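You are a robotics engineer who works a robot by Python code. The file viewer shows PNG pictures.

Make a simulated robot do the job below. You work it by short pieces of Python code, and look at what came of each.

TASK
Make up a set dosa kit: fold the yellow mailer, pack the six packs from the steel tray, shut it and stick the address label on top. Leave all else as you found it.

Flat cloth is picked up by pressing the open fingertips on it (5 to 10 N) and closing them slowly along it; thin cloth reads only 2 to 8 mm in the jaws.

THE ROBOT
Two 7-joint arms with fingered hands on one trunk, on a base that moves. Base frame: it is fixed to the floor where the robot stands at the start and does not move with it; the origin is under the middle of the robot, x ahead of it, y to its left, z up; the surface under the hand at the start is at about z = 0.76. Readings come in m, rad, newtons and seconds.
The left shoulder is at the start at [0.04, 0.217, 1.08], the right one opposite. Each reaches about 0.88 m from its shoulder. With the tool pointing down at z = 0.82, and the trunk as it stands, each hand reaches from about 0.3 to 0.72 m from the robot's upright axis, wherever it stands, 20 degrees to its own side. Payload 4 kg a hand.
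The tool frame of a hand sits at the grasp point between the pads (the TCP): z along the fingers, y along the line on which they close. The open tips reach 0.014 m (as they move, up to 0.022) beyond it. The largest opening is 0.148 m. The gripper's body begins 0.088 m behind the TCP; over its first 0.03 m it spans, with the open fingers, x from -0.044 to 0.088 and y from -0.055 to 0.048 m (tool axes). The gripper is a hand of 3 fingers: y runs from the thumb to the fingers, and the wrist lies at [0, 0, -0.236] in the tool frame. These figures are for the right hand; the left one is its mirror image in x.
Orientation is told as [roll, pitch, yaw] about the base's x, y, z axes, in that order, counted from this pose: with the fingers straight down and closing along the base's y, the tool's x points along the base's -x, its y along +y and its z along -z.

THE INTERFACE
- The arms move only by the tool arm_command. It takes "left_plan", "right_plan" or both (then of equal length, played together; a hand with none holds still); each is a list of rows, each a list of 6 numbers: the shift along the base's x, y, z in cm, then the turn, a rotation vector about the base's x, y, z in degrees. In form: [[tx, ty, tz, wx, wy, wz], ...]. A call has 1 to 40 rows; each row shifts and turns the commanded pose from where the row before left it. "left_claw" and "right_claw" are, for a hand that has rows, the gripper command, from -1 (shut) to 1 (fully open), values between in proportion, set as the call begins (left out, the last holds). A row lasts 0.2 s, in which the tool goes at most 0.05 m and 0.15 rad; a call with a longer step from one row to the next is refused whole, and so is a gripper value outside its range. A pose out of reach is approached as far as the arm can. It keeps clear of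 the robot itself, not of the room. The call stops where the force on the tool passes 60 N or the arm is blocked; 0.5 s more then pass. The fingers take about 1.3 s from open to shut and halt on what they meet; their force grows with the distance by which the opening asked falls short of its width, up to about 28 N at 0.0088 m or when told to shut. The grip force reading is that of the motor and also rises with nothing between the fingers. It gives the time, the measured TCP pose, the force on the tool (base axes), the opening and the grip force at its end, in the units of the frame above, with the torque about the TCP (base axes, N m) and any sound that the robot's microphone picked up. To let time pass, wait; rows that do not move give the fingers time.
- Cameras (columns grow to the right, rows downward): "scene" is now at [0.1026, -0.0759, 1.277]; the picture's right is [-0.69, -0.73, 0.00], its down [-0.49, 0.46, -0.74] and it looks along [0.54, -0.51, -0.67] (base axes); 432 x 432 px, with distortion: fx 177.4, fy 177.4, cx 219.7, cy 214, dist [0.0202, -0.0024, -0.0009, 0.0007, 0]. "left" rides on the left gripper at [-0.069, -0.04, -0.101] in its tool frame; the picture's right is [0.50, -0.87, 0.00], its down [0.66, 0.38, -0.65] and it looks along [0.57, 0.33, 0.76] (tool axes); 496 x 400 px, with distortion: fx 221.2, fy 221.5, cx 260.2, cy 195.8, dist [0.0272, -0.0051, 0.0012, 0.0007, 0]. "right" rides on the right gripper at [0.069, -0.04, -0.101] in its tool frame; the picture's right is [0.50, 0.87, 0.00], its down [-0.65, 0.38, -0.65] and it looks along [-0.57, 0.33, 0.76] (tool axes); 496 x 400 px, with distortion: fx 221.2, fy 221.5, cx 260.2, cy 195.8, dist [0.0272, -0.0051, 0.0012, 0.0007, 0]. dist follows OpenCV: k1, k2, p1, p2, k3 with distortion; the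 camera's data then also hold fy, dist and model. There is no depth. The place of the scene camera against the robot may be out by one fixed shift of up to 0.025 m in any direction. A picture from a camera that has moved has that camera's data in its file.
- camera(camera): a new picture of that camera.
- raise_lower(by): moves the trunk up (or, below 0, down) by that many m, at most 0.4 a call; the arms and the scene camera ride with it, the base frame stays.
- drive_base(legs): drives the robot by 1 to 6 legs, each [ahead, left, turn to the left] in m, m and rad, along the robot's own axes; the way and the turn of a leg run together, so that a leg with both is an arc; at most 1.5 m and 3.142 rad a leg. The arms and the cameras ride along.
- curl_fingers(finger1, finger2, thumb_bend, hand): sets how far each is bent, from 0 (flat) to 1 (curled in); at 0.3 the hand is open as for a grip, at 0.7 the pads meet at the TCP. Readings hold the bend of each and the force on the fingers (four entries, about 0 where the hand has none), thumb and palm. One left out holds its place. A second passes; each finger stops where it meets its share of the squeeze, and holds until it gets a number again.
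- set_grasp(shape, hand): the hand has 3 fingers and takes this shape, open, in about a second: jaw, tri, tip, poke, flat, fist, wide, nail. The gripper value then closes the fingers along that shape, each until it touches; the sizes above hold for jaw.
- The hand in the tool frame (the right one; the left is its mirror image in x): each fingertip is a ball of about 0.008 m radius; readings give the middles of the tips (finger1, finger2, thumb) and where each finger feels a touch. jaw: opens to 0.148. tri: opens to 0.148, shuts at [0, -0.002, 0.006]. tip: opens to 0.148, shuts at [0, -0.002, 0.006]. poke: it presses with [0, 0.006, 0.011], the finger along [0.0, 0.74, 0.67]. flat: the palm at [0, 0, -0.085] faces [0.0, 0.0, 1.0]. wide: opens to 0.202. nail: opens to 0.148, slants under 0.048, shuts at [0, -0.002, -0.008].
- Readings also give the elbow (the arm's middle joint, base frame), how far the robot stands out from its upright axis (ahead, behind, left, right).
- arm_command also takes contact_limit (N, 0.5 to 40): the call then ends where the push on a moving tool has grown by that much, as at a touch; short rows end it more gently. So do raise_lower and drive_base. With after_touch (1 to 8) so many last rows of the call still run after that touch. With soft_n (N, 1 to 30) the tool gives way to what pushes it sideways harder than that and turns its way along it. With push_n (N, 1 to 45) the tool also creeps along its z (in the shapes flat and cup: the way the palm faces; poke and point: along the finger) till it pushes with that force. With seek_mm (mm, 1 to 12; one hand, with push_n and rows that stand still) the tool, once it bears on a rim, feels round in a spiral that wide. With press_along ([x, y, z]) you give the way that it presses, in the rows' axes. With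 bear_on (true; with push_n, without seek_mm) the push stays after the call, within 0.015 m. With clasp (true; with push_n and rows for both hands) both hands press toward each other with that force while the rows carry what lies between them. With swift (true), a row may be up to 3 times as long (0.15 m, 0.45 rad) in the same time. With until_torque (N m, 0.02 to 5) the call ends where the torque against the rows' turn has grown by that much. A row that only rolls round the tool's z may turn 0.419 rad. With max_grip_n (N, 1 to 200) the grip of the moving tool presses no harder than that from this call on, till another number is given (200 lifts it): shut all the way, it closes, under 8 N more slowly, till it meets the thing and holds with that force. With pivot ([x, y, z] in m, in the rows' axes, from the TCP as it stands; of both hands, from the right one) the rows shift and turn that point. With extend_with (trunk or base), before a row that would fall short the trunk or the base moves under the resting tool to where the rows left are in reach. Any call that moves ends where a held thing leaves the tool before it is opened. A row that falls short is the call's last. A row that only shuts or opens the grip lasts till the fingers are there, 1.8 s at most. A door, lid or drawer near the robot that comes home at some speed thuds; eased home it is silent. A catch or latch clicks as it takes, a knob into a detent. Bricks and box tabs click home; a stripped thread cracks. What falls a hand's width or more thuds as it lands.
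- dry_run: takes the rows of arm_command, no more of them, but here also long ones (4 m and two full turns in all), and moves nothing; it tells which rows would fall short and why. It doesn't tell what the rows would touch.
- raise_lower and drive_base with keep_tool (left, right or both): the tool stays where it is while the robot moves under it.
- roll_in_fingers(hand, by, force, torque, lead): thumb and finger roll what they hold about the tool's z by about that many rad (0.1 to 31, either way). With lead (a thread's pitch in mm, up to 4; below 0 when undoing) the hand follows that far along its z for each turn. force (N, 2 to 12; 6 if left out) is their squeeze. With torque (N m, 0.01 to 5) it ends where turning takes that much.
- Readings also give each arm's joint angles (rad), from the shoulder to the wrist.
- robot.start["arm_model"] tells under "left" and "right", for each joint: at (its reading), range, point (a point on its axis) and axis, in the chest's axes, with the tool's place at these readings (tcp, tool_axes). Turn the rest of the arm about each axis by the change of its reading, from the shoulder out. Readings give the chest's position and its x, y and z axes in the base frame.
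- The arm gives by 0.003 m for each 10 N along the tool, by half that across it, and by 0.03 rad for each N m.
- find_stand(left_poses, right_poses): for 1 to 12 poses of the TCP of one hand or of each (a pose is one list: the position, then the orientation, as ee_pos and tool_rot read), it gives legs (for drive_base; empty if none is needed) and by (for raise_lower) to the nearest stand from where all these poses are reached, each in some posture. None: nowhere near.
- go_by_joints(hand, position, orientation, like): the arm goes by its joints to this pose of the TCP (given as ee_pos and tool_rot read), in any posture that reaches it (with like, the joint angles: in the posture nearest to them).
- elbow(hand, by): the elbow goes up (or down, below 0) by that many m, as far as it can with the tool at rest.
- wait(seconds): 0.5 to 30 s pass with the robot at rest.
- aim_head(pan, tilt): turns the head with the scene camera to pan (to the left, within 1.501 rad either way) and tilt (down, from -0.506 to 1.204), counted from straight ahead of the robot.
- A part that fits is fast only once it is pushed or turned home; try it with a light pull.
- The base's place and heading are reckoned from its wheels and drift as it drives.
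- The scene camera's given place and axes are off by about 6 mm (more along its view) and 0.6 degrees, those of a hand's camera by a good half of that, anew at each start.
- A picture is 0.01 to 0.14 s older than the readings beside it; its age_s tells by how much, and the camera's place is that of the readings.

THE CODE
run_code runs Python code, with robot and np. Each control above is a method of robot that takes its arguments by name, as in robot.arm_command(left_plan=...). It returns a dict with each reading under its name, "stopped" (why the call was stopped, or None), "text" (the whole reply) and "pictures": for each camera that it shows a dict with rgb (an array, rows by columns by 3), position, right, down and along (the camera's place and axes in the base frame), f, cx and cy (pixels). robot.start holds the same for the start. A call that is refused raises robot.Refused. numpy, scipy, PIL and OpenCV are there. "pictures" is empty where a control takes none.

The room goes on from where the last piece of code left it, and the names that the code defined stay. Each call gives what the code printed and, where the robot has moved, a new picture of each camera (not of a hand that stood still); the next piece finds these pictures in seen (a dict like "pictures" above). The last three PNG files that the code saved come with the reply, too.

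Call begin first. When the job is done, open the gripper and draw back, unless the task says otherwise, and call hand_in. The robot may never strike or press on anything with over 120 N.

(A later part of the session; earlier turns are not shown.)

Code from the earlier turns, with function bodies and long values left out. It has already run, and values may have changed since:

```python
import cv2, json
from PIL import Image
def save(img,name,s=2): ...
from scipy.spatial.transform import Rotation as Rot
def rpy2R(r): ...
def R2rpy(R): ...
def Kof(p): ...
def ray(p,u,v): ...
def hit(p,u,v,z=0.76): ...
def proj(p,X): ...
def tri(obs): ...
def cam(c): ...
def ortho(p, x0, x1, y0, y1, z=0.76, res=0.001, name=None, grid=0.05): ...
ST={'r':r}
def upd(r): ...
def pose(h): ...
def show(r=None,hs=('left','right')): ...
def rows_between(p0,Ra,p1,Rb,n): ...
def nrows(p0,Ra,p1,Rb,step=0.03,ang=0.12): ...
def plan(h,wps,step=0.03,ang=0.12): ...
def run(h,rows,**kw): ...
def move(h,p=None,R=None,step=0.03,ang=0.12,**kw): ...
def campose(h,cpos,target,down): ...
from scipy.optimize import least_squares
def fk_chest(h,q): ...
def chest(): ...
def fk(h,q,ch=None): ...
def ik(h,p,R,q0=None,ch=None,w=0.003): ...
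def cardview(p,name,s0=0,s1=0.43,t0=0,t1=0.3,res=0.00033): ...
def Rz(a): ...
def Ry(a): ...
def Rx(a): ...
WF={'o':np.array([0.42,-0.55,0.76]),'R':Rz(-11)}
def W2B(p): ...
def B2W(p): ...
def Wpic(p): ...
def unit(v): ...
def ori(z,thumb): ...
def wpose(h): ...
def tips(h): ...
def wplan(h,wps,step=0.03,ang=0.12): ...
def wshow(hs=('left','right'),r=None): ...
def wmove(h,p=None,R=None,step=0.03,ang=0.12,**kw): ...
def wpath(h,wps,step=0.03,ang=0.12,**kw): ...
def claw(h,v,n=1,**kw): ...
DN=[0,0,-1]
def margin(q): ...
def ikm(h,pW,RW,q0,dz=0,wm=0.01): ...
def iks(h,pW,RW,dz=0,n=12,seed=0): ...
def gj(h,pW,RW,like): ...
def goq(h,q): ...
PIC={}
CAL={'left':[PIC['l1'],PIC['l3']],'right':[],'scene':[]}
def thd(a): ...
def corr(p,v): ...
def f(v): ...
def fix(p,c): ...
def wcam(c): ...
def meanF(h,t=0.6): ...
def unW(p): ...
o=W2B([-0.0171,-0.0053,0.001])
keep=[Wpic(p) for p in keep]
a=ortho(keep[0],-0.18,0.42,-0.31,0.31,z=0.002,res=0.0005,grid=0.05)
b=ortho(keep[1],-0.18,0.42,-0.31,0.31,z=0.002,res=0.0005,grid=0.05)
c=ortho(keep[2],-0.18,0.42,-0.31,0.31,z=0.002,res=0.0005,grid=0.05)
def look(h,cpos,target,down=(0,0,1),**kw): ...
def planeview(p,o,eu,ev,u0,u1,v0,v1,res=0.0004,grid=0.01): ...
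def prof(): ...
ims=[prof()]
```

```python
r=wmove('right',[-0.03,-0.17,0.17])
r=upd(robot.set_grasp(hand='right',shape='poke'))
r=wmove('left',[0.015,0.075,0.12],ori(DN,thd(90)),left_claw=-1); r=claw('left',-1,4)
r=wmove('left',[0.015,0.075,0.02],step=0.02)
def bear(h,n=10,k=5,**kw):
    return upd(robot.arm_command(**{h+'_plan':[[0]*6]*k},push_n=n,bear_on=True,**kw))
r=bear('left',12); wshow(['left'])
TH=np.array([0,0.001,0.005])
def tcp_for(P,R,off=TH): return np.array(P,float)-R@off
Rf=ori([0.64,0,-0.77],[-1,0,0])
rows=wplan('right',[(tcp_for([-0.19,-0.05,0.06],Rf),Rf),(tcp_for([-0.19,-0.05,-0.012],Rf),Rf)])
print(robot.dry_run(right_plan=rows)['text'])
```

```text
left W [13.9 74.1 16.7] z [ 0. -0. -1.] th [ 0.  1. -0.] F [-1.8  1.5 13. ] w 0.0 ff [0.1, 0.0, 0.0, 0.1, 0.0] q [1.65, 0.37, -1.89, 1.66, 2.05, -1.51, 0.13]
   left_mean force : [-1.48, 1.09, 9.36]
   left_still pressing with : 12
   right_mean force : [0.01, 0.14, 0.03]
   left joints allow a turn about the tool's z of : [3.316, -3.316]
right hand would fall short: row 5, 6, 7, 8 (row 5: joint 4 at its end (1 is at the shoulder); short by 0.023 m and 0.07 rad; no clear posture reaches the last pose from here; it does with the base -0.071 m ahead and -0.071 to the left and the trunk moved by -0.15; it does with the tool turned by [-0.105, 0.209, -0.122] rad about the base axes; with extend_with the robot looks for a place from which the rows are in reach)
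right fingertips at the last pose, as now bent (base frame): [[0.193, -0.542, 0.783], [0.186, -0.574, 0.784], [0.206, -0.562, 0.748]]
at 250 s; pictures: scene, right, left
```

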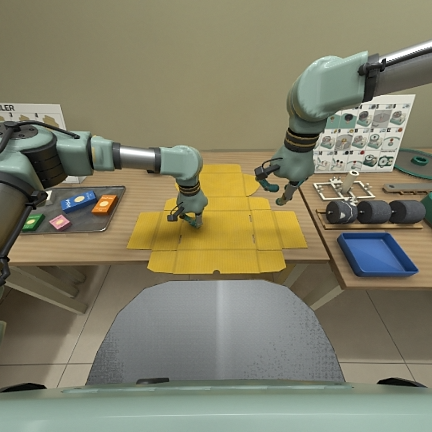

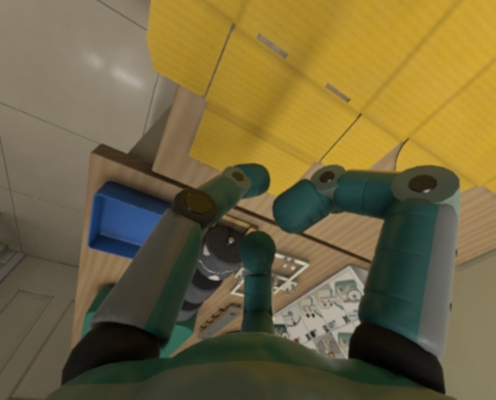

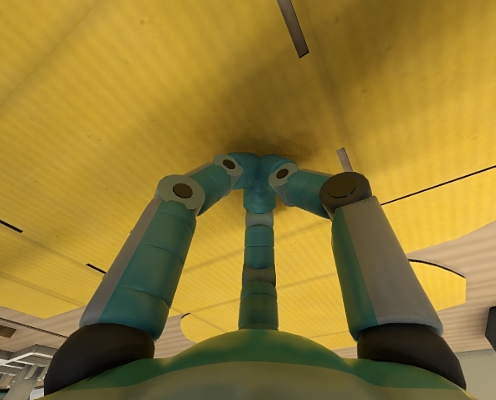

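```python
def dry(h,rows):
    t=robot.dry_run(**{h+'_plan':rows[:40]})['text'].split('\n')[0]; print(len(rows),t); return 'every row' in t
def tilt_ori(az,tilt,roll=0):
    # tool points toward azimuth az, tilted from straight down by tilt; roll 0: thumb on the near/under side
    z=np.array(thd(az))*np.sin(np.radians(tilt))+np.array(DN)*np.cos(np.radians(tilt))
    R=ori(z,-np.array(thd(az))*np.cos(np.radians(tilt))+np.array(DN)*np.sin(np.radians(tilt)))
    return R@Rz(roll)
for az,tl in ((35,35),(45,35),(30,28)):
    Rf=tilt_ori(az,tl)
    dry('right',wplan('right',[(tcp_for([-0.18,-0.07,0.06],Rf),Rf),(tcp_for([-0.18,-0.07,-0.012],Rf),Rf)]))
```

```text
11 right hand would fall short: row 5, 6, 7, 8 (row 5: joint 4 at its end (1 is at the shoulder); short by 0.018 m and 0.07 rad; no clear posture reaches the last pose from here; it does with the base -0.1 m ahead and 0.0 to the left; it does with the tool turned by [-0.209, 0.489, 0.0] rad about the base axes; with extend_with the robot looks for a place from which the rows are in reach)
12 right hand would fall short: row 6, 7, 8, 9 (row 6: joint 4 at its end (1 is at the shoulder); short by 0.024 m and 0.105 rad; no clear posture reaches the last pose from here; it does with the base -0.071 m ahead and 0.071 to the left; it does with the tool turned by [-0.297, 0.436, 0.0] rad about the base axes; with extend_with the robot looks for a place from which the rows are in reach)
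11 right hand would fall short: row 5, 6, 7, 8 (row 5: joint 4 at its end (1 is at the shoulder); short by 0.004 m and 0.017 rad; no clear posture reaches the last pose from here; it does with the base -0.1 m ahead and 0.0 to the left; it does with the tool turned by [-0.175, 0.489, 0.0] rad about the base axes; with extend_with the robot looks for a place from which the rows are in reach)
at 250 s; pictures: scene
```

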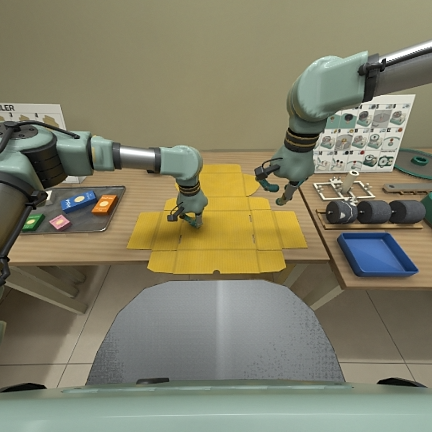

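```python
r=wmove('left',[0.015,0.075,0.04])
r=upd(robot.raise_lower(by=0.12)); r=upd(robot.aim_head(pan=0,tilt=0.9)); wshow()
r=wmove('left',[0.015,0.075,0.02],step=0.02); r=bear('left',12); wshow(['left'])
for az,tl in ((15,38),(30,38)):
    Rf=tilt_ori(az,tl)
    dry('right',wplan('right',[(tcp_for([-0.18,-0.06,0.06],Rf),Rf),(tcp_for([-0.18,-0.06,-0.012],Rf),Rf)]))
```

```text
left W [ 17.6  75.2 153.4] z [-0.  0. -1.] th [ 0.  1. -0.] F [-0.4 -0.3 -0.4] w 0.0 ff [0.0, 0.0, 0.1, 0.0, 0.1] q [1.68, 0.37, -1.88, 1.67, 2.09, -1.53, 0.14]
right W [ -29.3 -170.5  287.7] z [-0.  0. -1.] th [-1. -0.  0.] F [-0.3 -0.5 -0.8] w 0.0002 ff [0.1, 0.0, 0.1, 0.0, 0.0] q [2.22, 0.57, -2.19, 1.94, 2.42, -1.41, 1.52]
left W [14.7 73.4 17.3] z [-0. -0. -1.] th [ 0.  1. -0.] F [-4.2  1.5 12.7] w 0.0 ff [0.0, 0.1, 0.0, 0.0, 0.1] q [1.4, 0.33, -1.91, 1.52, 1.81, -1.38, 0.06]
   left_mean force : [-1.75, 1.25, 9.38]
   left_still pressing with : 12
   right_mean force : [-0.22, 0.22, -0.15]
   left joints allow a turn about the tool's z of : [3.142, -3.142]
13 right hand would fall short: row 6, 7, 8, 9, 10 (row 6: joint 4 at its end (1 is at the shoulder); short by 0.017 m and 0.035 rad; no clear posture reaches the last pose from here; it does with the base -0.071 m ahead and 0.071 to the left; it does with the tool turned by [-0.017, 0.262, 0.0] rad about the base axes; with extend_with the robot looks for a place from which the rows are in reach)
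13 right hand would fall short: row 6, 7, 8, 9, 10 (row 6: joint 4 at its end (1 is at the shoulder); short by 0.019 m and 0.052 rad; no clear posture reaches the last pose from here; it does with the base -0.071 m ahead and 0.071 to the left; it does with the tool turned by [0.087, 0.227, 0.105] rad about the base axes; with extend_with the robot looks for a place from which the rows are in reach)
at 257 s; pictures: scene, right
```

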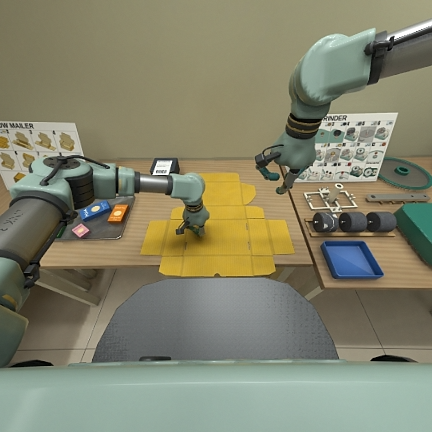

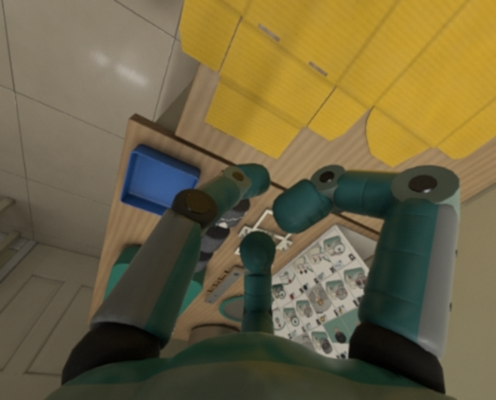

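```python
R1=tilt_ori(10,5)
Rf=tilt_ori(10,36)
rows=wplan('right',[([-0.1,-0.13,0.1],R1),(tcp_for([-0.185,-0.06,0.02],R1),R1),(tcp_for([-0.18,-0.06,-0.012],Rf),Rf)])
if dry('right',rows):
    r=run('right',rows); wshow(['right']); print(tips('right'))
```

```text
17 right hand would fall short: row 17 (row 17: the arm would meet the robot's body; short by 0.007 m and 0.105 rad; no clear posture reaches the last pose from here; it does with the base -0.071 m ahead and 0.071 to the left; it does with the tool turned by [0.0, 0.262, 0.0] rad about the base axes; with extend_with the robot looks for a place from which the rows are in reach)
at 257 s; pictures: scene
```

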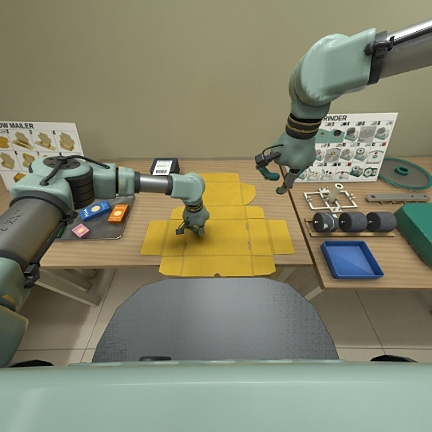

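```python
R1=tilt_ori(40,5)
Rf=tilt_ori(40,36)
rows=wplan('right',[([-0.1,-0.13,0.1],R1),(tcp_for([-0.182,-0.075,0.025],R1),R1),(tcp_for([-0.178,-0.075,-0.012],Rf),Rf)])
if dry('right',rows):
    r=run('right',rows); wshow(['right']); print(tips('right'))
```

```text
17 right hand would fall short: row 16, 17 (row 16: the arm would meet the robot's body; short by 0.007 m and 0.105 rad; no clear posture reaches the last pose from here; it does with the base 0.0 m ahead and 0.1 to the left; it does with the tool turned by [-0.122, 0.227, 0.0] rad about the base axes; with extend_with the robot looks for a place from which the rows are in reach)
at 257 s; pictures: scene
```

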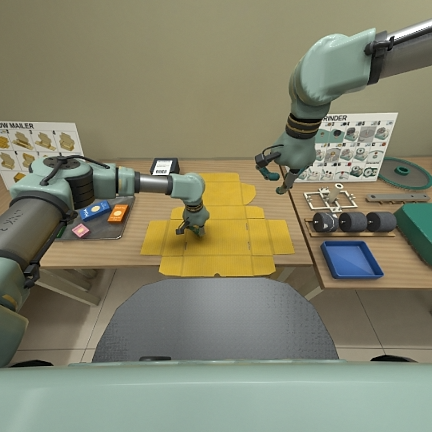

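```python
R1=tilt_ori(10,5)
Rf=tilt_ori(10,20)
rows=wplan('right',[([-0.1,-0.13,0.1],R1),(tcp_for([-0.18,-0.06,0.025],R1),R1),(tcp_for([-0.177,-0.06,-0.013],Rf),Rf)])
if dry('right',rows):
    r=run('right',rows); wshow(['right']); print(tips('right'))
    r=wmove('right',tcp_for([-0.152,-0.06,-0.013],Rf),Rf,step=0.005,contact_limit=4); wshow(['right']); print(tips('right'))
```

```text
15 every row is in reach
right W [-181.   -59.8   -8.5] z [ 0.34  0.05 -0.94] th [-0.93 -0.17 -0.34] F [-0.5  0.2 -0.5] w 0.0002 ff [0.1, 0.0, 0.1, 0.0, 0.1] q [1.26, 0.24, -2.23, 2.32, 1.1, -1.81, 2.74]
   left_still pressing with : 12
   right joints allow a turn about the tool's z of : [1.222, -0.175]
[[-0.18583553 -0.04323809  0.02499413]
 [-0.18070875 -0.07624387  0.02618757]
 [-0.17948097 -0.05957611 -0.01377414]]
right W [-153.4  -61.1   -5.9] z [ 0.34  0.06 -0.94] th [-0.92 -0.16 -0.35] F [ 0.1  0.4 -0.1] w 0.0002 ff [0.1, 0.0, 0.0, 0.0, 0.4] q [1.19, 0.34, -2.09, 2.27, 1.1, -1.81, 2.56]
   left_still pressing with : 12
   right joints allow a turn about the tool's z of : [1.396, -5.934]
[[-0.15836088 -0.04469574  0.02766384]
 [-0.15327421 -0.07771352  0.02868474]
 [-0.15175018 -0.06079525 -0.01116133]]
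at 263 s; pictures: scene, right
```

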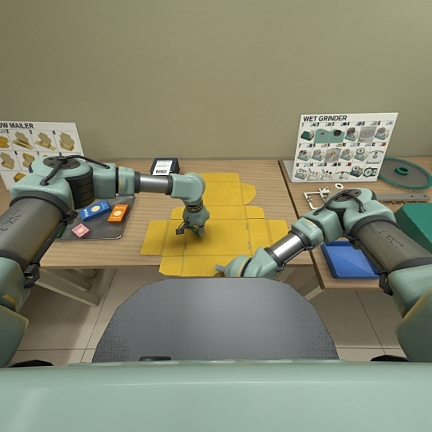

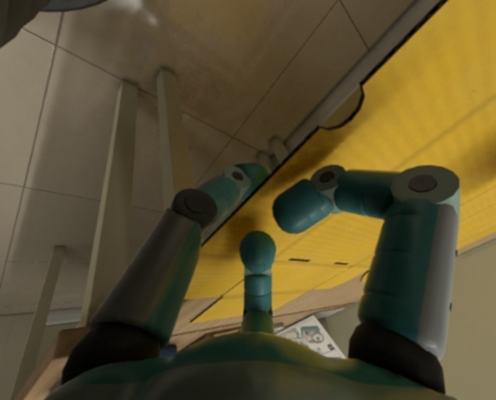

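```python
def arcpt(hinge,out,th,rho,off=0.010):
    # panel lying along 'out' at th=0, folded up by th degrees; point on its outer side
    t=np.radians(th); out=np.array(out,float); Z=np.array([0,0,1.])
    return np.array(hinge,float)+rho*(out*np.cos(t)+Z*np.sin(t))+off*(out*np.sin(t)-Z*np.cos(t))
HF=[-0.084,-0.06,0.001]
for ths in ((8,16,24,30),(38,46,54,60),(68,76,84,90)):
    r=wpath('right',[(tcp_for(arcpt(HF,[-1,0,0],t,0.068),Rf),Rf) for t in ths]); F=meanF('right'); print(ths[-1],F.round(2)); wshow(['right'])
    if r['stopped']: break
save(cam('scene')['rgb'][150:300,130:310],'a.png',5)
```

```text
30 [-1.04 -0.58 -4.43]
right W [-149.9  -59.9   28. ] z [ 0.33  0.06 -0.94] th [-0.93 -0.16 -0.34] F [-0.3 -0.6 -3.9] w 0.0002 ff [0.0, 0.0, 0.0, 0.0, 4.4] q [1.27, 0.34, -2.05, 2.34, 1.22, -1.85, 2.59]
   left_mean force : [-0.73, 1.01, 12.9]
   left_still pressing with : 12
   right_mean force : [-1.13, -0.36, -4.43]
   right_touch : [None, None, [0.0004, -0.0014, -0.0031]]
60 [-2.81 -2.02 -4.13]
right W [-130.1  -61.4   57.8] z [ 0.33  0.06 -0.94] th [-0.93 -0.16 -0.34] F [-2.4 -1.7 -4. ] w 0.0002 ff [0.0, 0.0, 0.1, 0.0, 4.5] q [1.36, 0.36, -2.0, 2.35, 1.31, -1.81, 2.54]
   left_mean force : [0.97, -0.3, 12.14]
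   left_still pressing with : 12
   right_mean force : [-3.15, -1.43, -4.13]
   right_touch : [None, None, [-0.0008, 0.0038, 0.0048]]
90 [-2.45 -1.39 -1.81]
right W [-96.1 -60.4  76.6] z [ 0.34  0.06 -0.94] th [-0.92 -0.16 -0.35] F [-2.3 -0.9 -1.6] w 0.0002 ff [0.1, 0.1, 0.0, 0.1, 2.4] q [1.41, 0.39, -1.95, 2.29, 1.35, -1.74, 2.4]
   left_mean force : [2.04, -0.24, 10.57]
   left_still pressing with : 12
   right_mean force : [-2.68, -0.88, -1.81]
   right_touch : [None, None, [-0.0005, 0.0081, 0.0052]]
at 268 s; pictures: scene, right, a.png
```

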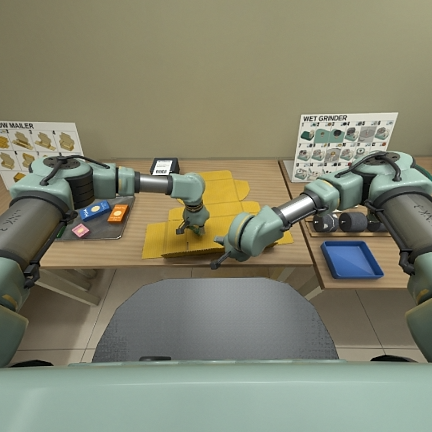

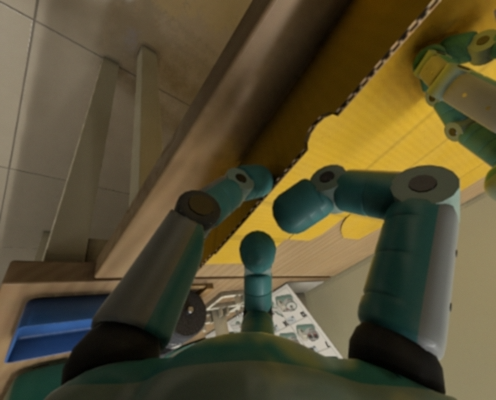

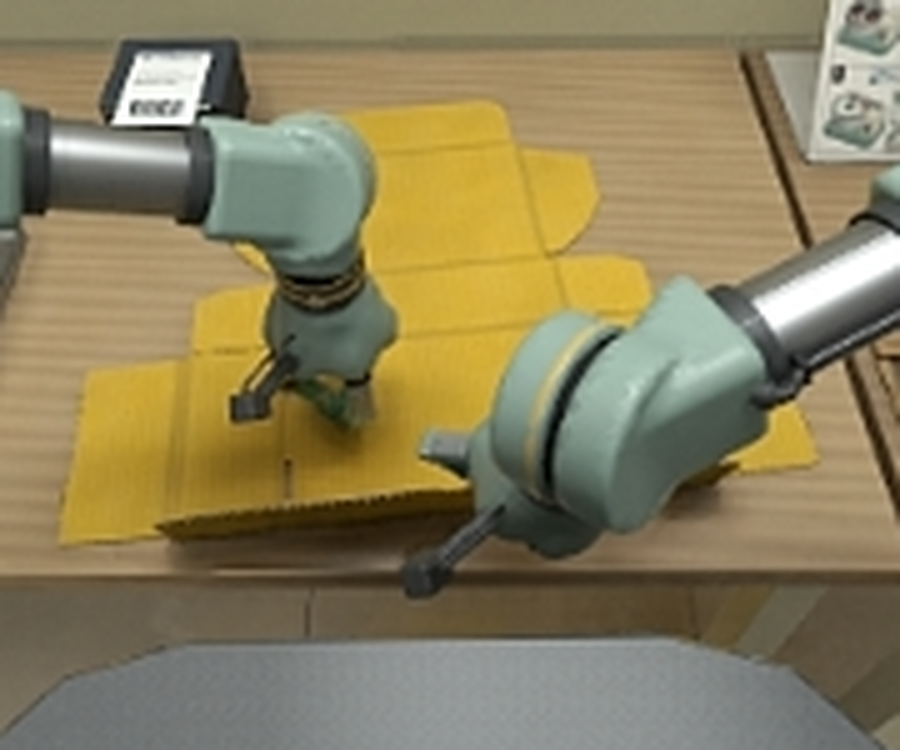

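```python
for x in (-0.105,-0.115,-0.125,-0.14):
    r=wmove('right',tcp_for([x,-0.06,0.068],Rf)); print(x,meanF('right').round(2),ST['r']['right_finger forces'])
r=wpath('right',[([-0.15,-0.06,0.11],None),([-0.08,-0.22,0.14],ori(DN,thd(-90)))]); wshow()
ps=wcam('scene'); ortho(ps,-0.2,0.45,-0.35,0.35,z=0.002,res=0.0007,name='a.png')
```

```text
-0.105 [-1.39 -1.24 -1.09] [0.0, 0.1, 0.1, 0.1, 1.5, 0.1]
-0.115 [-0.92  0.18  0.33] [0.1, 0.0, 0.0, 0.0, 0.9, 0.0]
-0.125 [ 0.18  0.13 -0.2 ] [0.0, 0.0, 0.0, 0.1, 0.0, 0.0]
-0.14 [0.24 0.1  0.11] [0.0, 0.0, 0.0, 0.0, 0.0, 0.0]
left W [16.  73.8 17.5] z [ 0. -0. -1.] th [0. 1. 0.] F [ 1.6  0.2 11.4] w 0.0 ff [0.0, 0.0, 0.0, 0.1, 0.0] q [1.4, 0.33, -1.91, 1.52, 1.8, -1.38, 0.06]
right W [ -81.1 -220.6  140. ] z [ 0.01  0.01 -1.  ] th [-0.   -1.   -0.01] F [0.4 0.8 0.3] w 0.0002 ff [0.0, 0.0, 0.0, 0.0, 0.0] q [1.63, 0.86, -1.86, 2.17, 1.92, -1.59, 0.24]
   left_still pressing with : 12
   right joints allow a turn about the tool's z of : [2.967, -3.84]
at 278 s; pictures: scene, right, a.png
```

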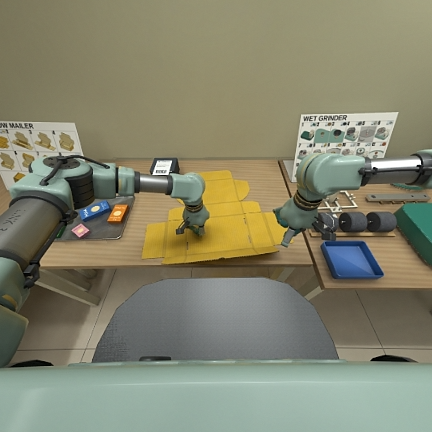

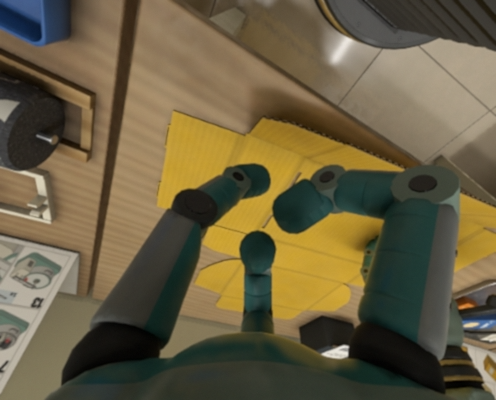

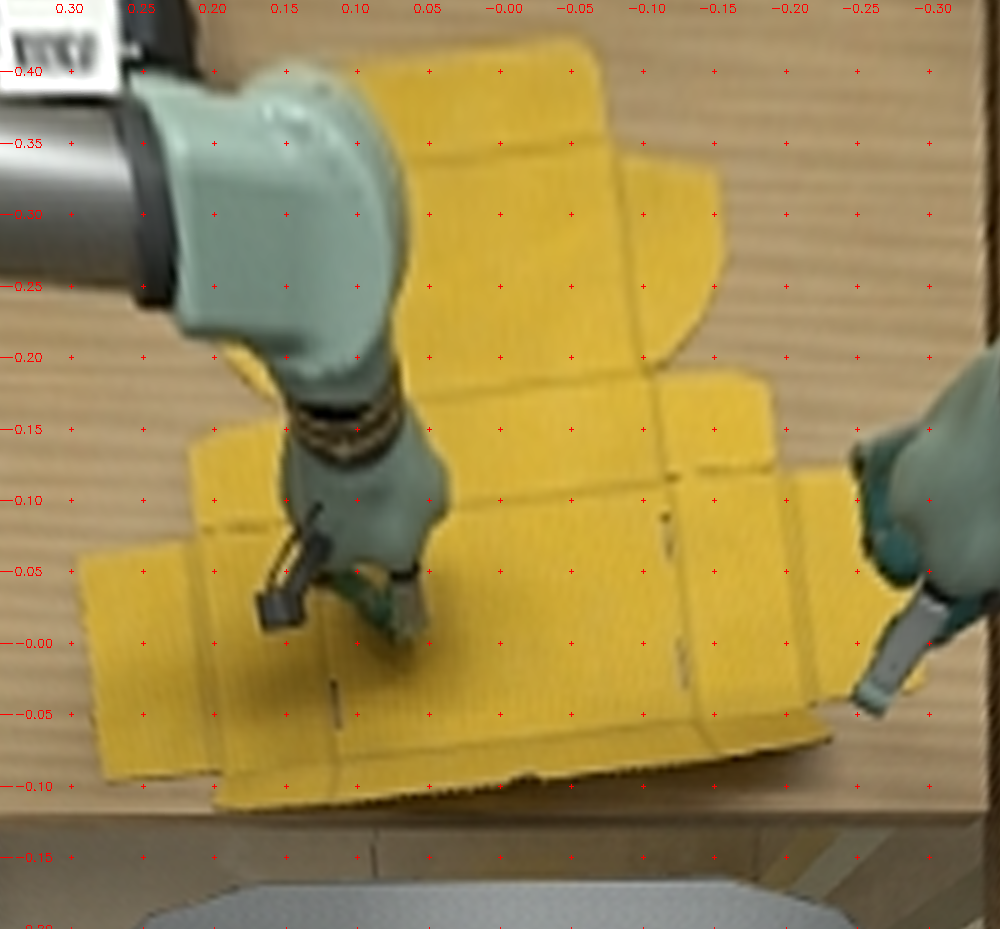

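```python
def mir(P): return [(x,-y) for x,y in P]
def mix(P): return [(-x,y) for x,y in P]
ear=[(0.088,0.125),(0.088,0.201),(0.092,0.205),(0.145,0.205),(0.157,0.180),(0.161,0.125)]
wing=[(0.166,0.118),(0.169,0.132),(0.180,0.150),(0.204,0.170),(0.236,0.187),(0.297,0.187),(0.320,0.118)]
so=[(-0.086,0.128),(-0.086,0.207),(0.086,0.207),(0.086,0.128)]
stp=[(-0.082,0.207),(-0.082,0.2135),(0.082,0.2135),(0.082,0.207)]
si=[(-0.082,0.2135),(-0.079,0.289),(-0.059,0.289),(-0.058,0.292),(-0.03,0.292),(-0.029,0.289),(0.029,0.289),(0.03,0.292),(0.058,0.292),(0.059,0.289),(0.079,0.289),(0.082,0.2135)]
PAN={'base':(None,None,None,[(-0.084,-0.128),(-0.084,0.128),(0.084,0.128),(0.084,-0.128)]),
'F':('base',(-0.084,0),(-1,0),[(-0.084,-0.125),(-0.162,-0.125),(-0.162,-0.011),(-0.151,0),(-0.162,0.011),(-0.162,0.125),(-0.084,0.125)]),
'B':('base',(0.084,0),(1,0),[(0.084,-0.125),(0.163,-0.125),(0.163,0.125),(0.084,0.125)]),
'eFL':('F',(0,0.125),(0,1),mix(ear)),'eFR':('F',(0,-0.125),(0,-1),mir(mix(ear))),
'eBL':('B',(0,0.125),(0,1),ear),'eBR':('B',(0,-0.125),(0,-1),mir(ear)),
'SL':('base',(0,0.128),(0,1),so),'SR':('base',(0,-0.128),(0,-1),mir(so)),
'sL':('SL',(0,0.207),(0,1),stp),'sR':('SR',(0,-0.207),(0,-1),mir(stp)),
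'IL':('sL',(0,0.2135),(0,1),si),'IR':('sR',(0,-0.2135),(0,-1),mir(si)),
'lid':('B',(0.163,0),(1,0),[(0.163,-0.118),(0.328,-0.118),(0.328,0.118),(0.163,0.118)]),
'wL':('lid',(0,0.118),(0,1),wing),'wR':('lid',(0,-0.118),(0,-1),mir(wing)),
'T':('lid',(0.328,0),(1,0),[(0.328,-0.112),(0.38,-0.112),(0.394,-0.106),(0.40,-0.092),(0.40,0.092),(0.394,0.106),(0.38,0.112),(0.328,0.112)])}
BX={k:0. for k in list(PAN)[1:]+['x','y','yaw','z','pitch','roll']}
def frames(b):
    T={'base':(Rz(b['yaw'])@Ry(b['pitch'])@Rx(b['roll']),np.array([b['x'],b['y'],0.001+b['z']]))}
    for k,(par,hp,o,_) in PAN.items():
        if par is None: continue
        R,t=T[par]; Rk=Rot.from_rotvec(np.cross([o[0],o[1],0],[0,0,1.])*np.radians(b[k])).as_matrix(); c=np.array([hp[0],hp[1],0.])
        T[k]=(R@Rk,t+R@(c-Rk@c))
    return T
def bp(pan,x,y,z=0,b=None,**kw):
    b=dict(b or BX); b.update(kw); R,t=frames(b)[pan]; return t+R@np.array([x,y,z],float)
def overlay(p,b=None,s=3,crop=None,name=None,draw=True,extra=()):
    b=b or BX; im=np.array(Image.fromarray(p['rgb']).resize((int(p['rgb'].shape[1]*s),int(p['rgb'].shape[0]*s)),Image.LANCZOS)); T=frames(b)
    def line(a,c,col):
        P=a+np.linspace(0,1,7)[:,None]*(c-a); P=P[((P-p['position'])@p['along'])>0.4*np.linalg.norm(P-p['position'],axis=1)]
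        if len(P)>1: cv2.polylines(im,[np.round(((proj(p,P)+0.5)*s-0.5)*16).astype(np.int32)],False,col,1,cv2.LINE_AA,4)
    if draw:
        for k,(par,hp,o,poly) in PAN.items():
            R,t=T[k]; P=np.c_[np.array(poly),np.zeros(len(poly))]@R.T+t
            for i in range(len(P)): line(P[i],P[(i+1)%len(P)],(255,0,0) if k=='base' else (0,0,255))
        R,t=T['base']
        for sx in(1,-1):
            for sy in(1,-1): line(t+R@[sx*0.028,sy*0.122,0],t+R@[sx*0.062,sy*0.122,0],(255,0,255))
    for e in extra: cv2.circle(im,tuple(np.round((proj(p,e)[0]+0.5)*s-0.5).astype(int).tolist()),4,(255,0,255),1)
    if crop:
        u0,v0,u1,v1=crop; im=np.ascontiguousarray(im[int(v0*s):int(v1*s),int(u0*s):int(u1*s)])
    if name: Image.fromarray(im).save(name)
    return im
def px(u,v,s,crop=None):
    u0,v0=(crop[:2] if crop else (0,0)); return ((u+0.5)/s-0.5+u0,(v+0.5)/s-0.5+v0)
def fitpts(obs,keys,b=None):
    b=b or BX
    def f(v):
        c=dict(b); c.update(zip(keys,v)); T=frames(c)
        return np.concatenate([proj(p,T[k][1]+T[k][0]@np.array([xy[0],xy[1],0.]))[0]-np.array(uv) for p,k,xy,uv in obs])
    s=least_squares(f,[b[k] for k in keys],x_scale=[0.001 if k in'xyz' else 0.5 for k in keys]); b.update(zip(keys,map(float,s.x)))
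    print({k:round(b[k],4 if k in'xyz' else 1) for k in keys},'res',s.fun.round(1)); return b
def ymask(p):
    im=p['rgb'].astype(float)+1; r_,g,b_=im[...,0],im[...,1],im[...,2]
    return (b_/r_<0.42)&(g/r_>0.66)&(g/r_<0.93)&(r_>35)
def silh(p,b,s=2):
    m=np.zeros((p['rgb'].shape[0]*s,p['rgb'].shape[1]*s),np.uint8); T=frames(b)
    for k,(par,hp,o,poly) in PAN.items():
        R,t=T[k]; P=np.c_[np.array(poly),np.zeros(len(poly))]@R.T+t
        if (((P-p['position'])@p['along'])<0.25*np.linalg.norm(P-p['position'],axis=1)).any(): continue
        cv2.fillPoly(m,[np.round(((proj(p,P)+0.5)*s-0.5)*16).astype(np.int32)],255,cv2.LINE_AA,4)
    return cv2.resize(m,p['rgb'].shape[1::-1],interpolation=cv2.INTER_AREA)/255.
def fitsil(ps_,keys,b=None):
    b=b or BX; data=[]
    for p in ps_:
        im=p['rgb'].astype(float)+1; y=ymask(p); wood=(~y)&(im[...,0]>im[...,1]*1.1)&(im[...,2]/im[...,0]>0.42)&(im[...,0]>50)
        data.append((p,cv2.GaussianBlur(y.astype(float),(0,0),0.8),(y|wood).astype(float)))
    sc=np.array([0.001 if k in'xyz' else 0.3 if k in('yaw','pitch','roll') else 1.0 for k in keys]); x0=np.array([b[k] for k in keys])
    def f(v):
        c=dict(b); c.update(zip(keys,x0+(v-100)*sc))
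        return np.concatenate([((cv2.GaussianBlur(silh(p,c),(0,0),0.8)-y)*w).ravel() for p,y,w in data])
    s=least_squares(f,np.full(len(keys),100.),diff_step=0.01,max_nfev=25); b.update(zip(keys,map(float,x0+(s.x-100)*sc)))
    print({k:round(b[k],4 if k in'xyz' else 1) for k in keys},round(s.cost,1)); return b
BX.update(x=0.018,y=0,yaw=6,F=45)
fitsil([ps],['x','y','yaw','F'])
overlay(ps,s=6,crop=(125,155,315,285),name='a.png')
overlay(wcam('right'),s=2.5,name='b.png');overlay(wcam('left'),s=2.5,name='c.png');
```

```text
{'x': 0.0164, 'y': -0.0021, 'yaw': 6.8, 'F': 37.9} 313.8
at 278 s; pictures: a.png, b.png, c.png
```

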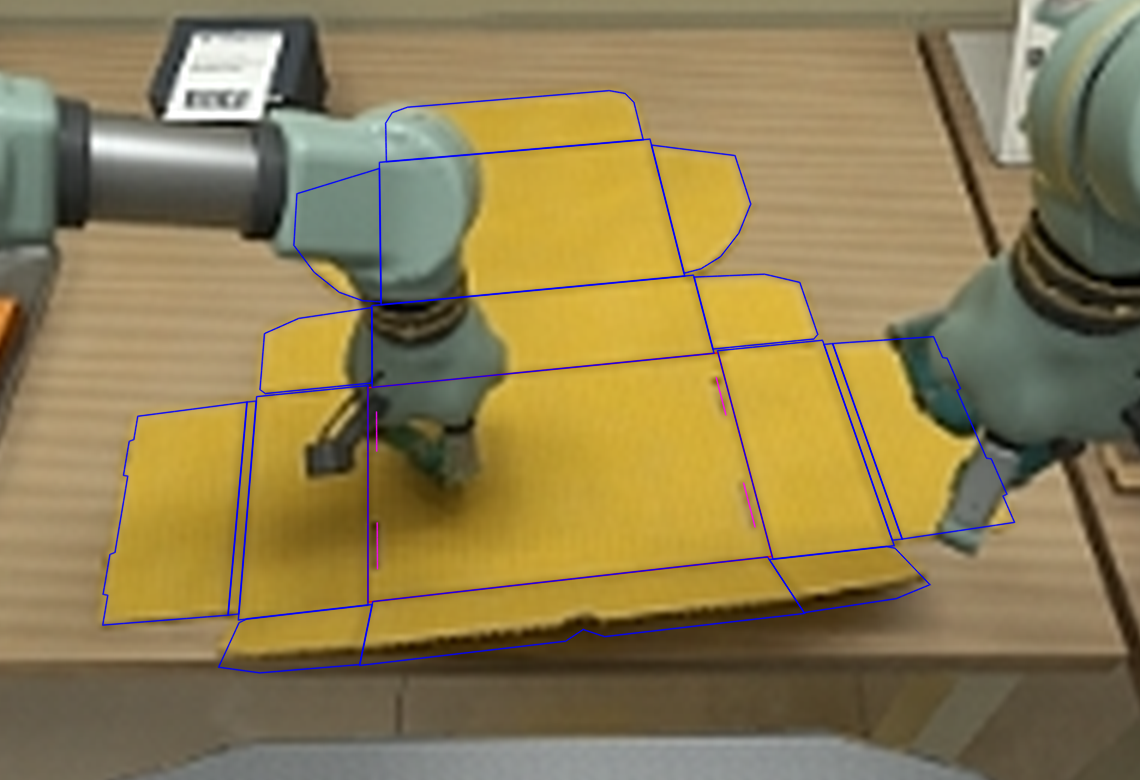

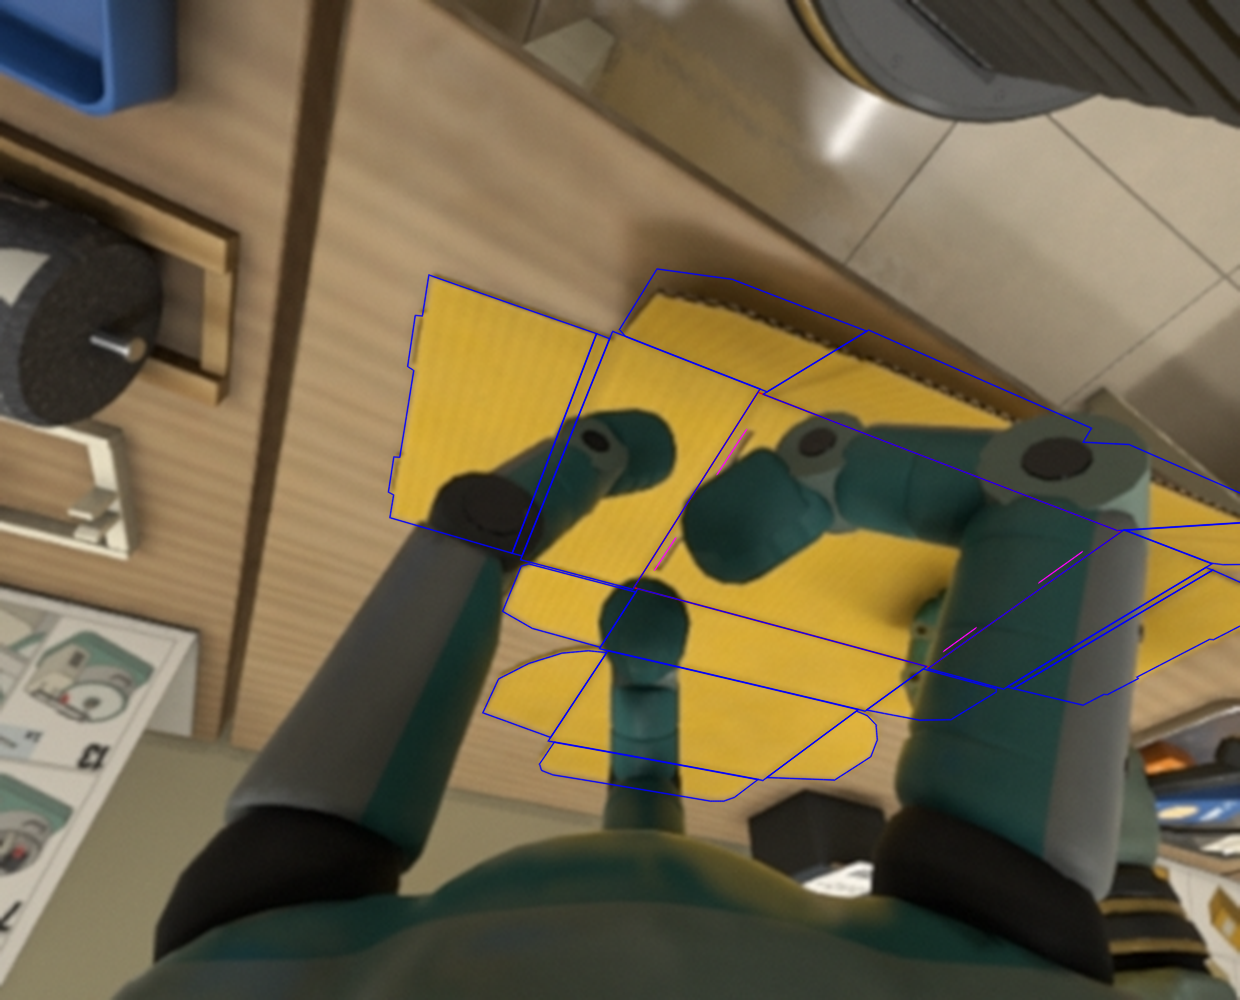

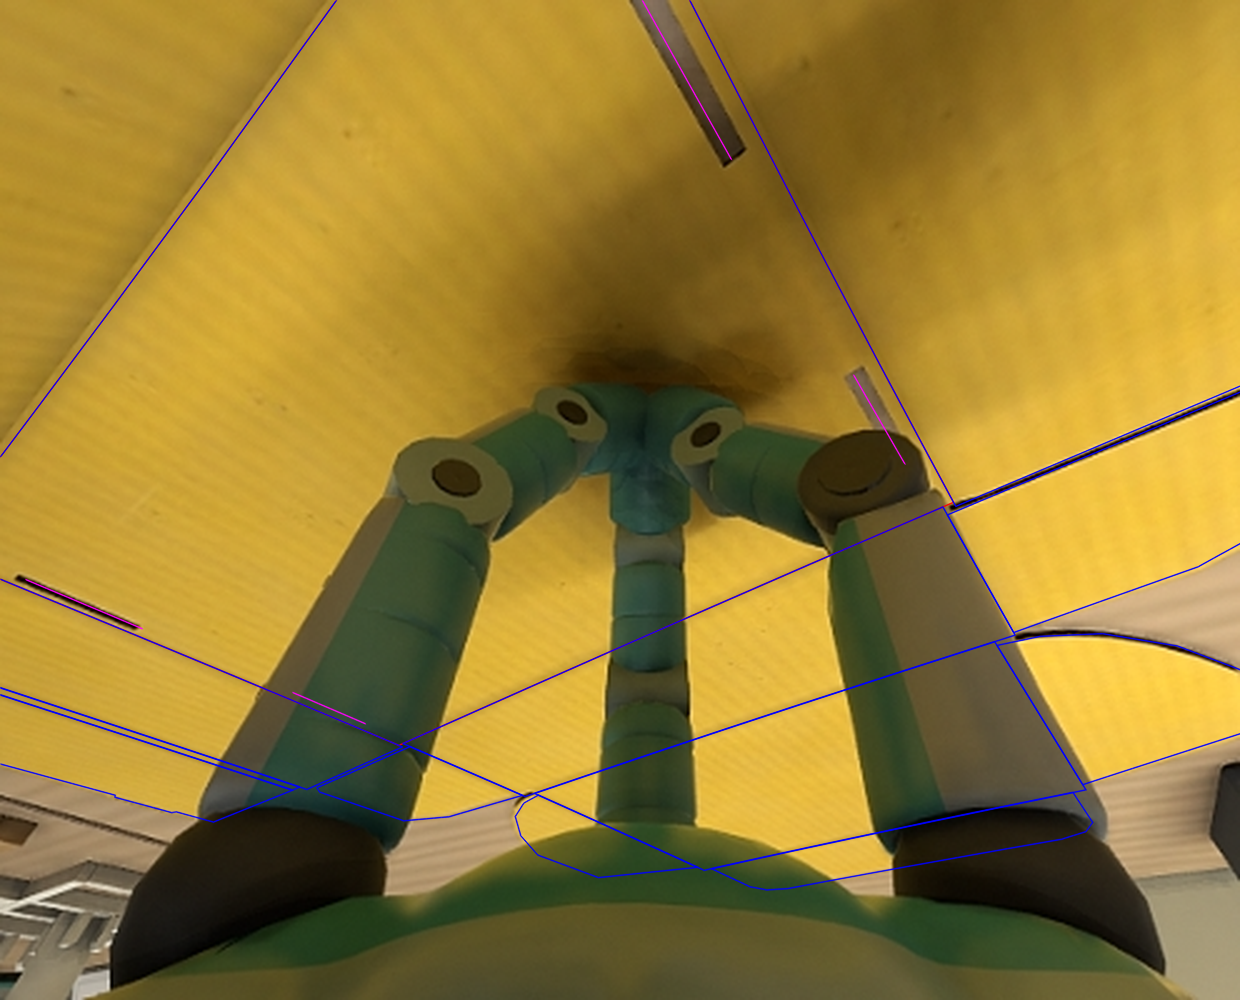

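```python
def ymask(p):
    im=p['rgb'].astype(float)+1; r_,g,b_=im[...,0],im[...,1],im[...,2]
    return (b_/r_<0.42)&(g/r_>0.735)&(g/r_<0.93)&(r_>35)
fitsil([ps,wcam('right')],['x','y','yaw','F'])
r=wmove('left',[0.016,0.074,0.05])
r=wmove('left',bp('base',0.0,0.0,0.04),ori(DN,thd(6.8)),left_claw=0.3); r=claw('left',0.3,4); print(r['left_fingertips'])
r=wmove('left',bp('base',0.0,0.0,0.019),step=0.01)
r=upd(robot.arm_command(left_plan=[[0]*6]*4,push_n=8)); wshow(['left'])
rows=wplan('left',[(np.r_[-0.02,0.0,wpose('left')[0][2]],ori(DN,thd(0)))],step=0.005,ang=0.02)
r=run('left',rows,push_n=8); wshow(['left'])
BX.update(x=-0.02,y=0,yaw=0); ps=wcam('scene'); fitsil([ps,wcam('right')],['x','y','yaw','F']); overlay(ps,s=6,crop=(125,155,315,295),name='a.png');
```

```text
{'x': 0.0159, 'y': -0.0005, 'yaw': 6.5, 'F': 46.3} 777.3
[[-0.0487, 0.0275, 0.0058], [0.0478, 0.028, 0.0059], [-0.0003, -0.0551, 0.0052]]
left W [15.2 -0.9 17.2] z [-0.01 -0.   -1.  ] th [ 0.99  0.12 -0.01] F [-0.5  1.4 11.3] w 0.0966 ff [5.4, 6.1, 0.1, 0.0, 0.0] q [1.3, 0.17, -1.74, 1.38, 1.8, -1.56, -1.31]
   left_mean force : [0.19, 0.38, 5.47]
   left_touch : [[-0.0517, 0.029, 0.0154], [0.0509, 0.026, 0.0145], None]
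   right_mean force : [0.21, 0.01, -0.07]
   left joints allow a turn about the tool's z of : [1.745, -4.712]
left W [-17.3   1.   17.3] z [ 0.01  0.   -1.  ] th [1.   0.   0.01] F [ 3.  -2.3  8.3] w 0.0971 ff [4.8, 3.8, 0.1, 0.1, 0.0] q [1.3, 0.2, -1.78, 1.55, 1.75, -1.57, -1.27]
   left_touch : [[-0.0511, 0.0303, 0.0148], [0.0497, 0.0308, 0.0147], None]
   left joints allow a turn about the tool's z of : [1.745, -4.363]
{'x': 0.0095, 'y': 0.0017, 'yaw': 5.4, 'F': 49.8} 1359.9
at 288 s; pictures: scene, left, a.png
```

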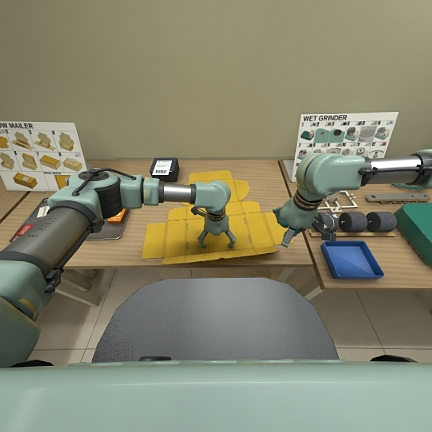

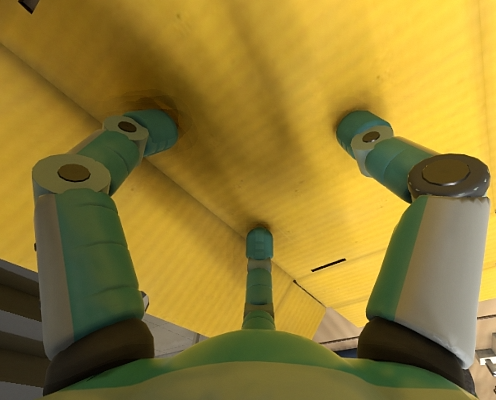

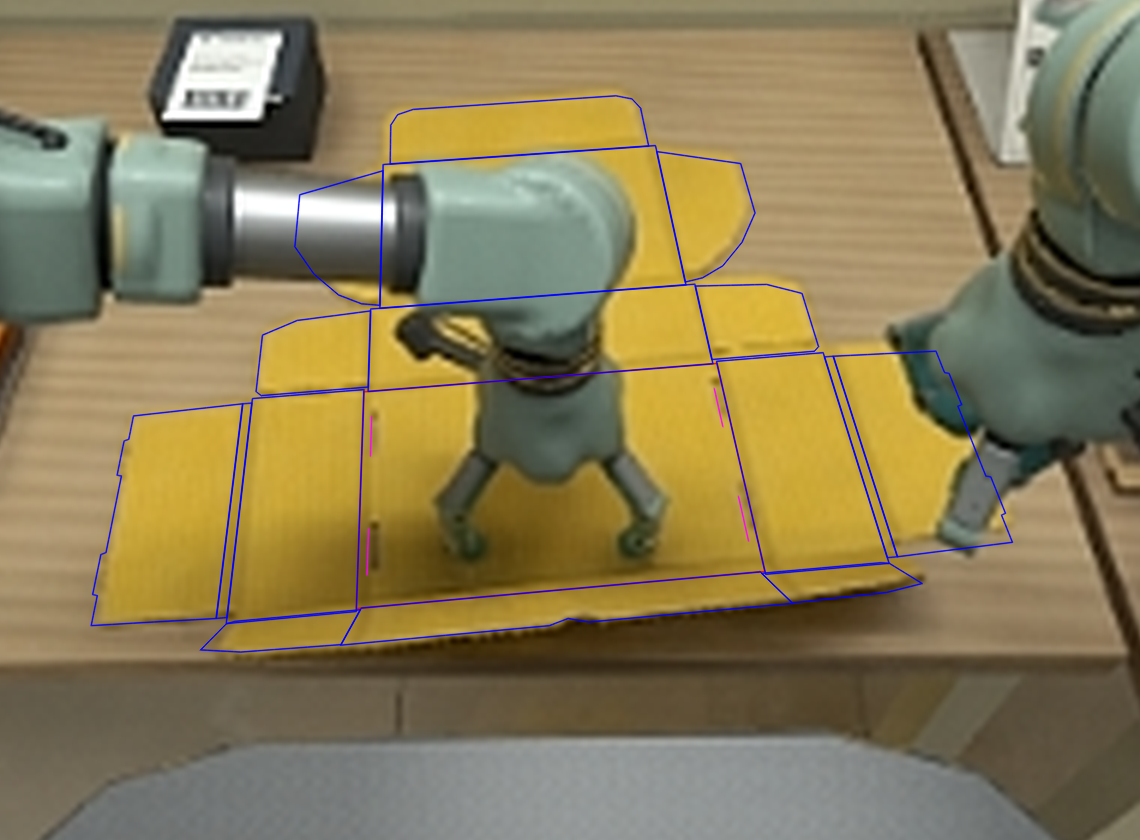

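```python
BX.update(x=0.016,y=-0.001,yaw=6.5,F=46); fitsil([ps,wcam('right')],['x','y','yaw'])
r=wmove('left',wpose('left')[0]+[0,0,0.012]); r=wmove('left',bp('base',0.0,0.0,0.028),ori(DN,thd(6.5))); r=wmove('left',bp('base',0.0,0.0,0.018)); r=bear('left',15); wshow(['left'])
r=upd(robot.set_grasp(hand='right',shape='nail')); r=claw('right',-0.5,8); print(r['right_fingertips'],r['right_bend'])
r=upd(robot.curl_fingers(hand='right',finger1=0,finger2=0)); r=upd(robot.wait(seconds=1)); print(r['right_fingertips'],r['right_bend'],r['right_shape'])
```

```text
{'x': 0.0161, 'y': -0.0007, 'yaw': 6.5} 914.6
left W [16.8 -1.3 17.1] z [-0. -0. -1.] th [ 0.99  0.11 -0.  ] F [-1.4  0.  15.5] w 0.096 ff [9.2, 5.4, 0.0, 0.0, 1.1] q [1.29, 0.16, -1.74, 1.37, 1.8, -1.56, -1.32]
   left_mean force : [-0.32, 1.1, 11.61]
   left_still pressing with : 15
   left_touch : [[-0.0521, 0.0294, 0.014], [0.0517, 0.0271, 0.0141], [-0.0002, -0.0601, 0.0144]]
   right_mean force : [-0.09, -0.24, 0.05]
   left joints allow a turn about the tool's z of : [1.571, -4.712]
[[0.0232, 0.0136, -0.0082], [-0.0237, 0.0137, -0.008], [0.0, -0.0268, -0.0082]] [0.64, 0.64, 0.53]
[[0.087, 0.0502, -0.006], [-0.0892, 0.0513, -0.007], [0.0, -0.0268, -0.0082]] [0.14, 0.12, 0.48] fingers
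at 299 s; pictures: scene, right, left
```

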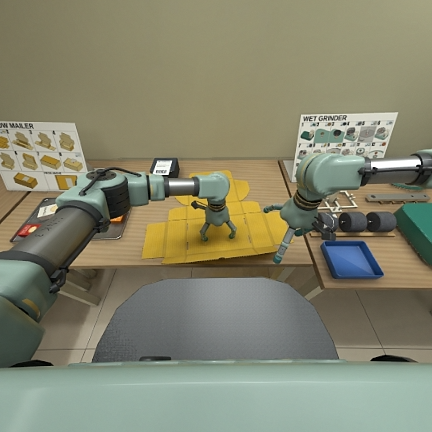

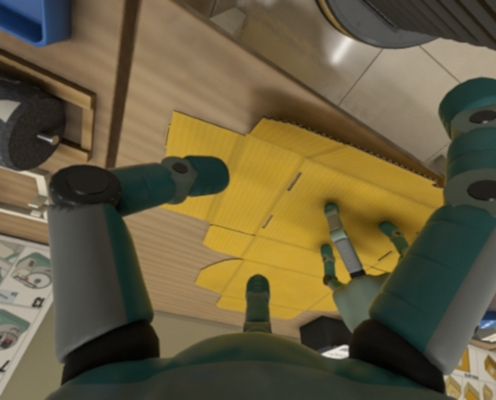

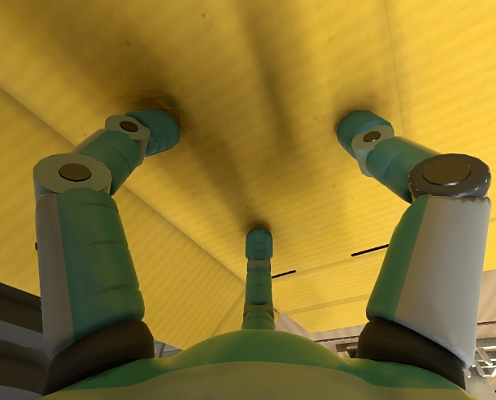

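```python
r=upd(robot.curl_fingers(hand='right',finger1=0,finger2=0)); print(r['right_fingertips'])
NT=np.array([0,-0.0268,-0.0082])
Rn=tilt_ori(90+6.5,4)
P=bp('base',0.0,-0.306,0.025)
r=wpath('right',[(tcp_for(P+[0,0,0.06],Rn,NT),Rn),(tcp_for(P,Rn,NT),Rn)]); 
r=wmove('right',tcp_for(P-[0,0,0.025],Rn,NT),step=0.002,contact_limit=2.5); wshow(['right']); print(tips('right'))
a=cam('right')['rgb']
d=np.array(thd(96.5))
r=run('right',wplan('right',[(wpose('right')[0]+d*0.014,None)],step=0.002),push_n=3); wshow(['right']); print(tips('right'))
save(np.hstack([a[80:280,60:300],cam('right')['rgb'][80:280,60:300]]),'a.png',3)
```

```text
[[0.0989, 0.0569, -0.0148], [-0.0975, 0.0557, -0.014], [0.0, -0.0268, -0.0082]]
STOPPED: stopped in row 13 (right hand): the force on the tool changed by as much as was asked; the commanded pose now lies on the row's line, as far along as the tool got
right W [  48.1 -278.2   -1.5] z [-0.01  0.06 -1.  ] th [ 0.12 -0.99 -0.06] F [ 0.1 -1.3  1.4] w 0.1131 ff [0.0, 0.0, 0.1, 0.1, 1.5] q [1.26, 0.73, -1.71, 1.4, 1.83, -1.37, -0.59]
   left_still pressing with : 15
   left_touch : [[-0.0513, 0.0262, 0.0148], [0.0508, 0.0276, 0.0147], None]
   right_touch : [None, None, [0.0002, -0.0259, -0.0015]]
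   right joints allow a turn about the tool's z of : [3.84, -2.443]
   stopped in row 13 (right hand) : the force on the tool changed by as much as was asked; the commanded pose now lies on the row's line, as far along as the tool got
[[-0.05557517 -0.23510276  0.01618952]
 [ 0.13848972 -0.21230176  0.01567452]
 [ 0.05138909 -0.30528972  0.00505095]]
right W [ 4.730e+01 -2.662e+02 -2.000e-01] z [-0.01  0.06 -1.  ] th [ 0.12 -0.99 -0.06] F [ 0.2 -6.2  4.7] w 0.1128 ff [2.0, 0.0, 0.1, 0.0, 5.4] q [1.26, 0.71, -1.72, 1.42, 1.82, -1.38, -0.56]
   left_still pressing with : 15
   left_touch : [[-0.051, 0.0275, 0.015], [0.0508, 0.0273, 0.0146], None]
   right_touch : [[0.1008, 0.0645, -0.0124], None, [-0.0012, -0.0248, -0.0025]]
   right joints allow a turn about the tool's z of : [3.665, -2.443]
[[-0.05598109 -0.22316817  0.01652998]
 [ 0.13741513 -0.19980996  0.01681021]
 [ 0.05087692 -0.29304803  0.00633823]]
at 308 s; pictures: scene, right, a.png
```

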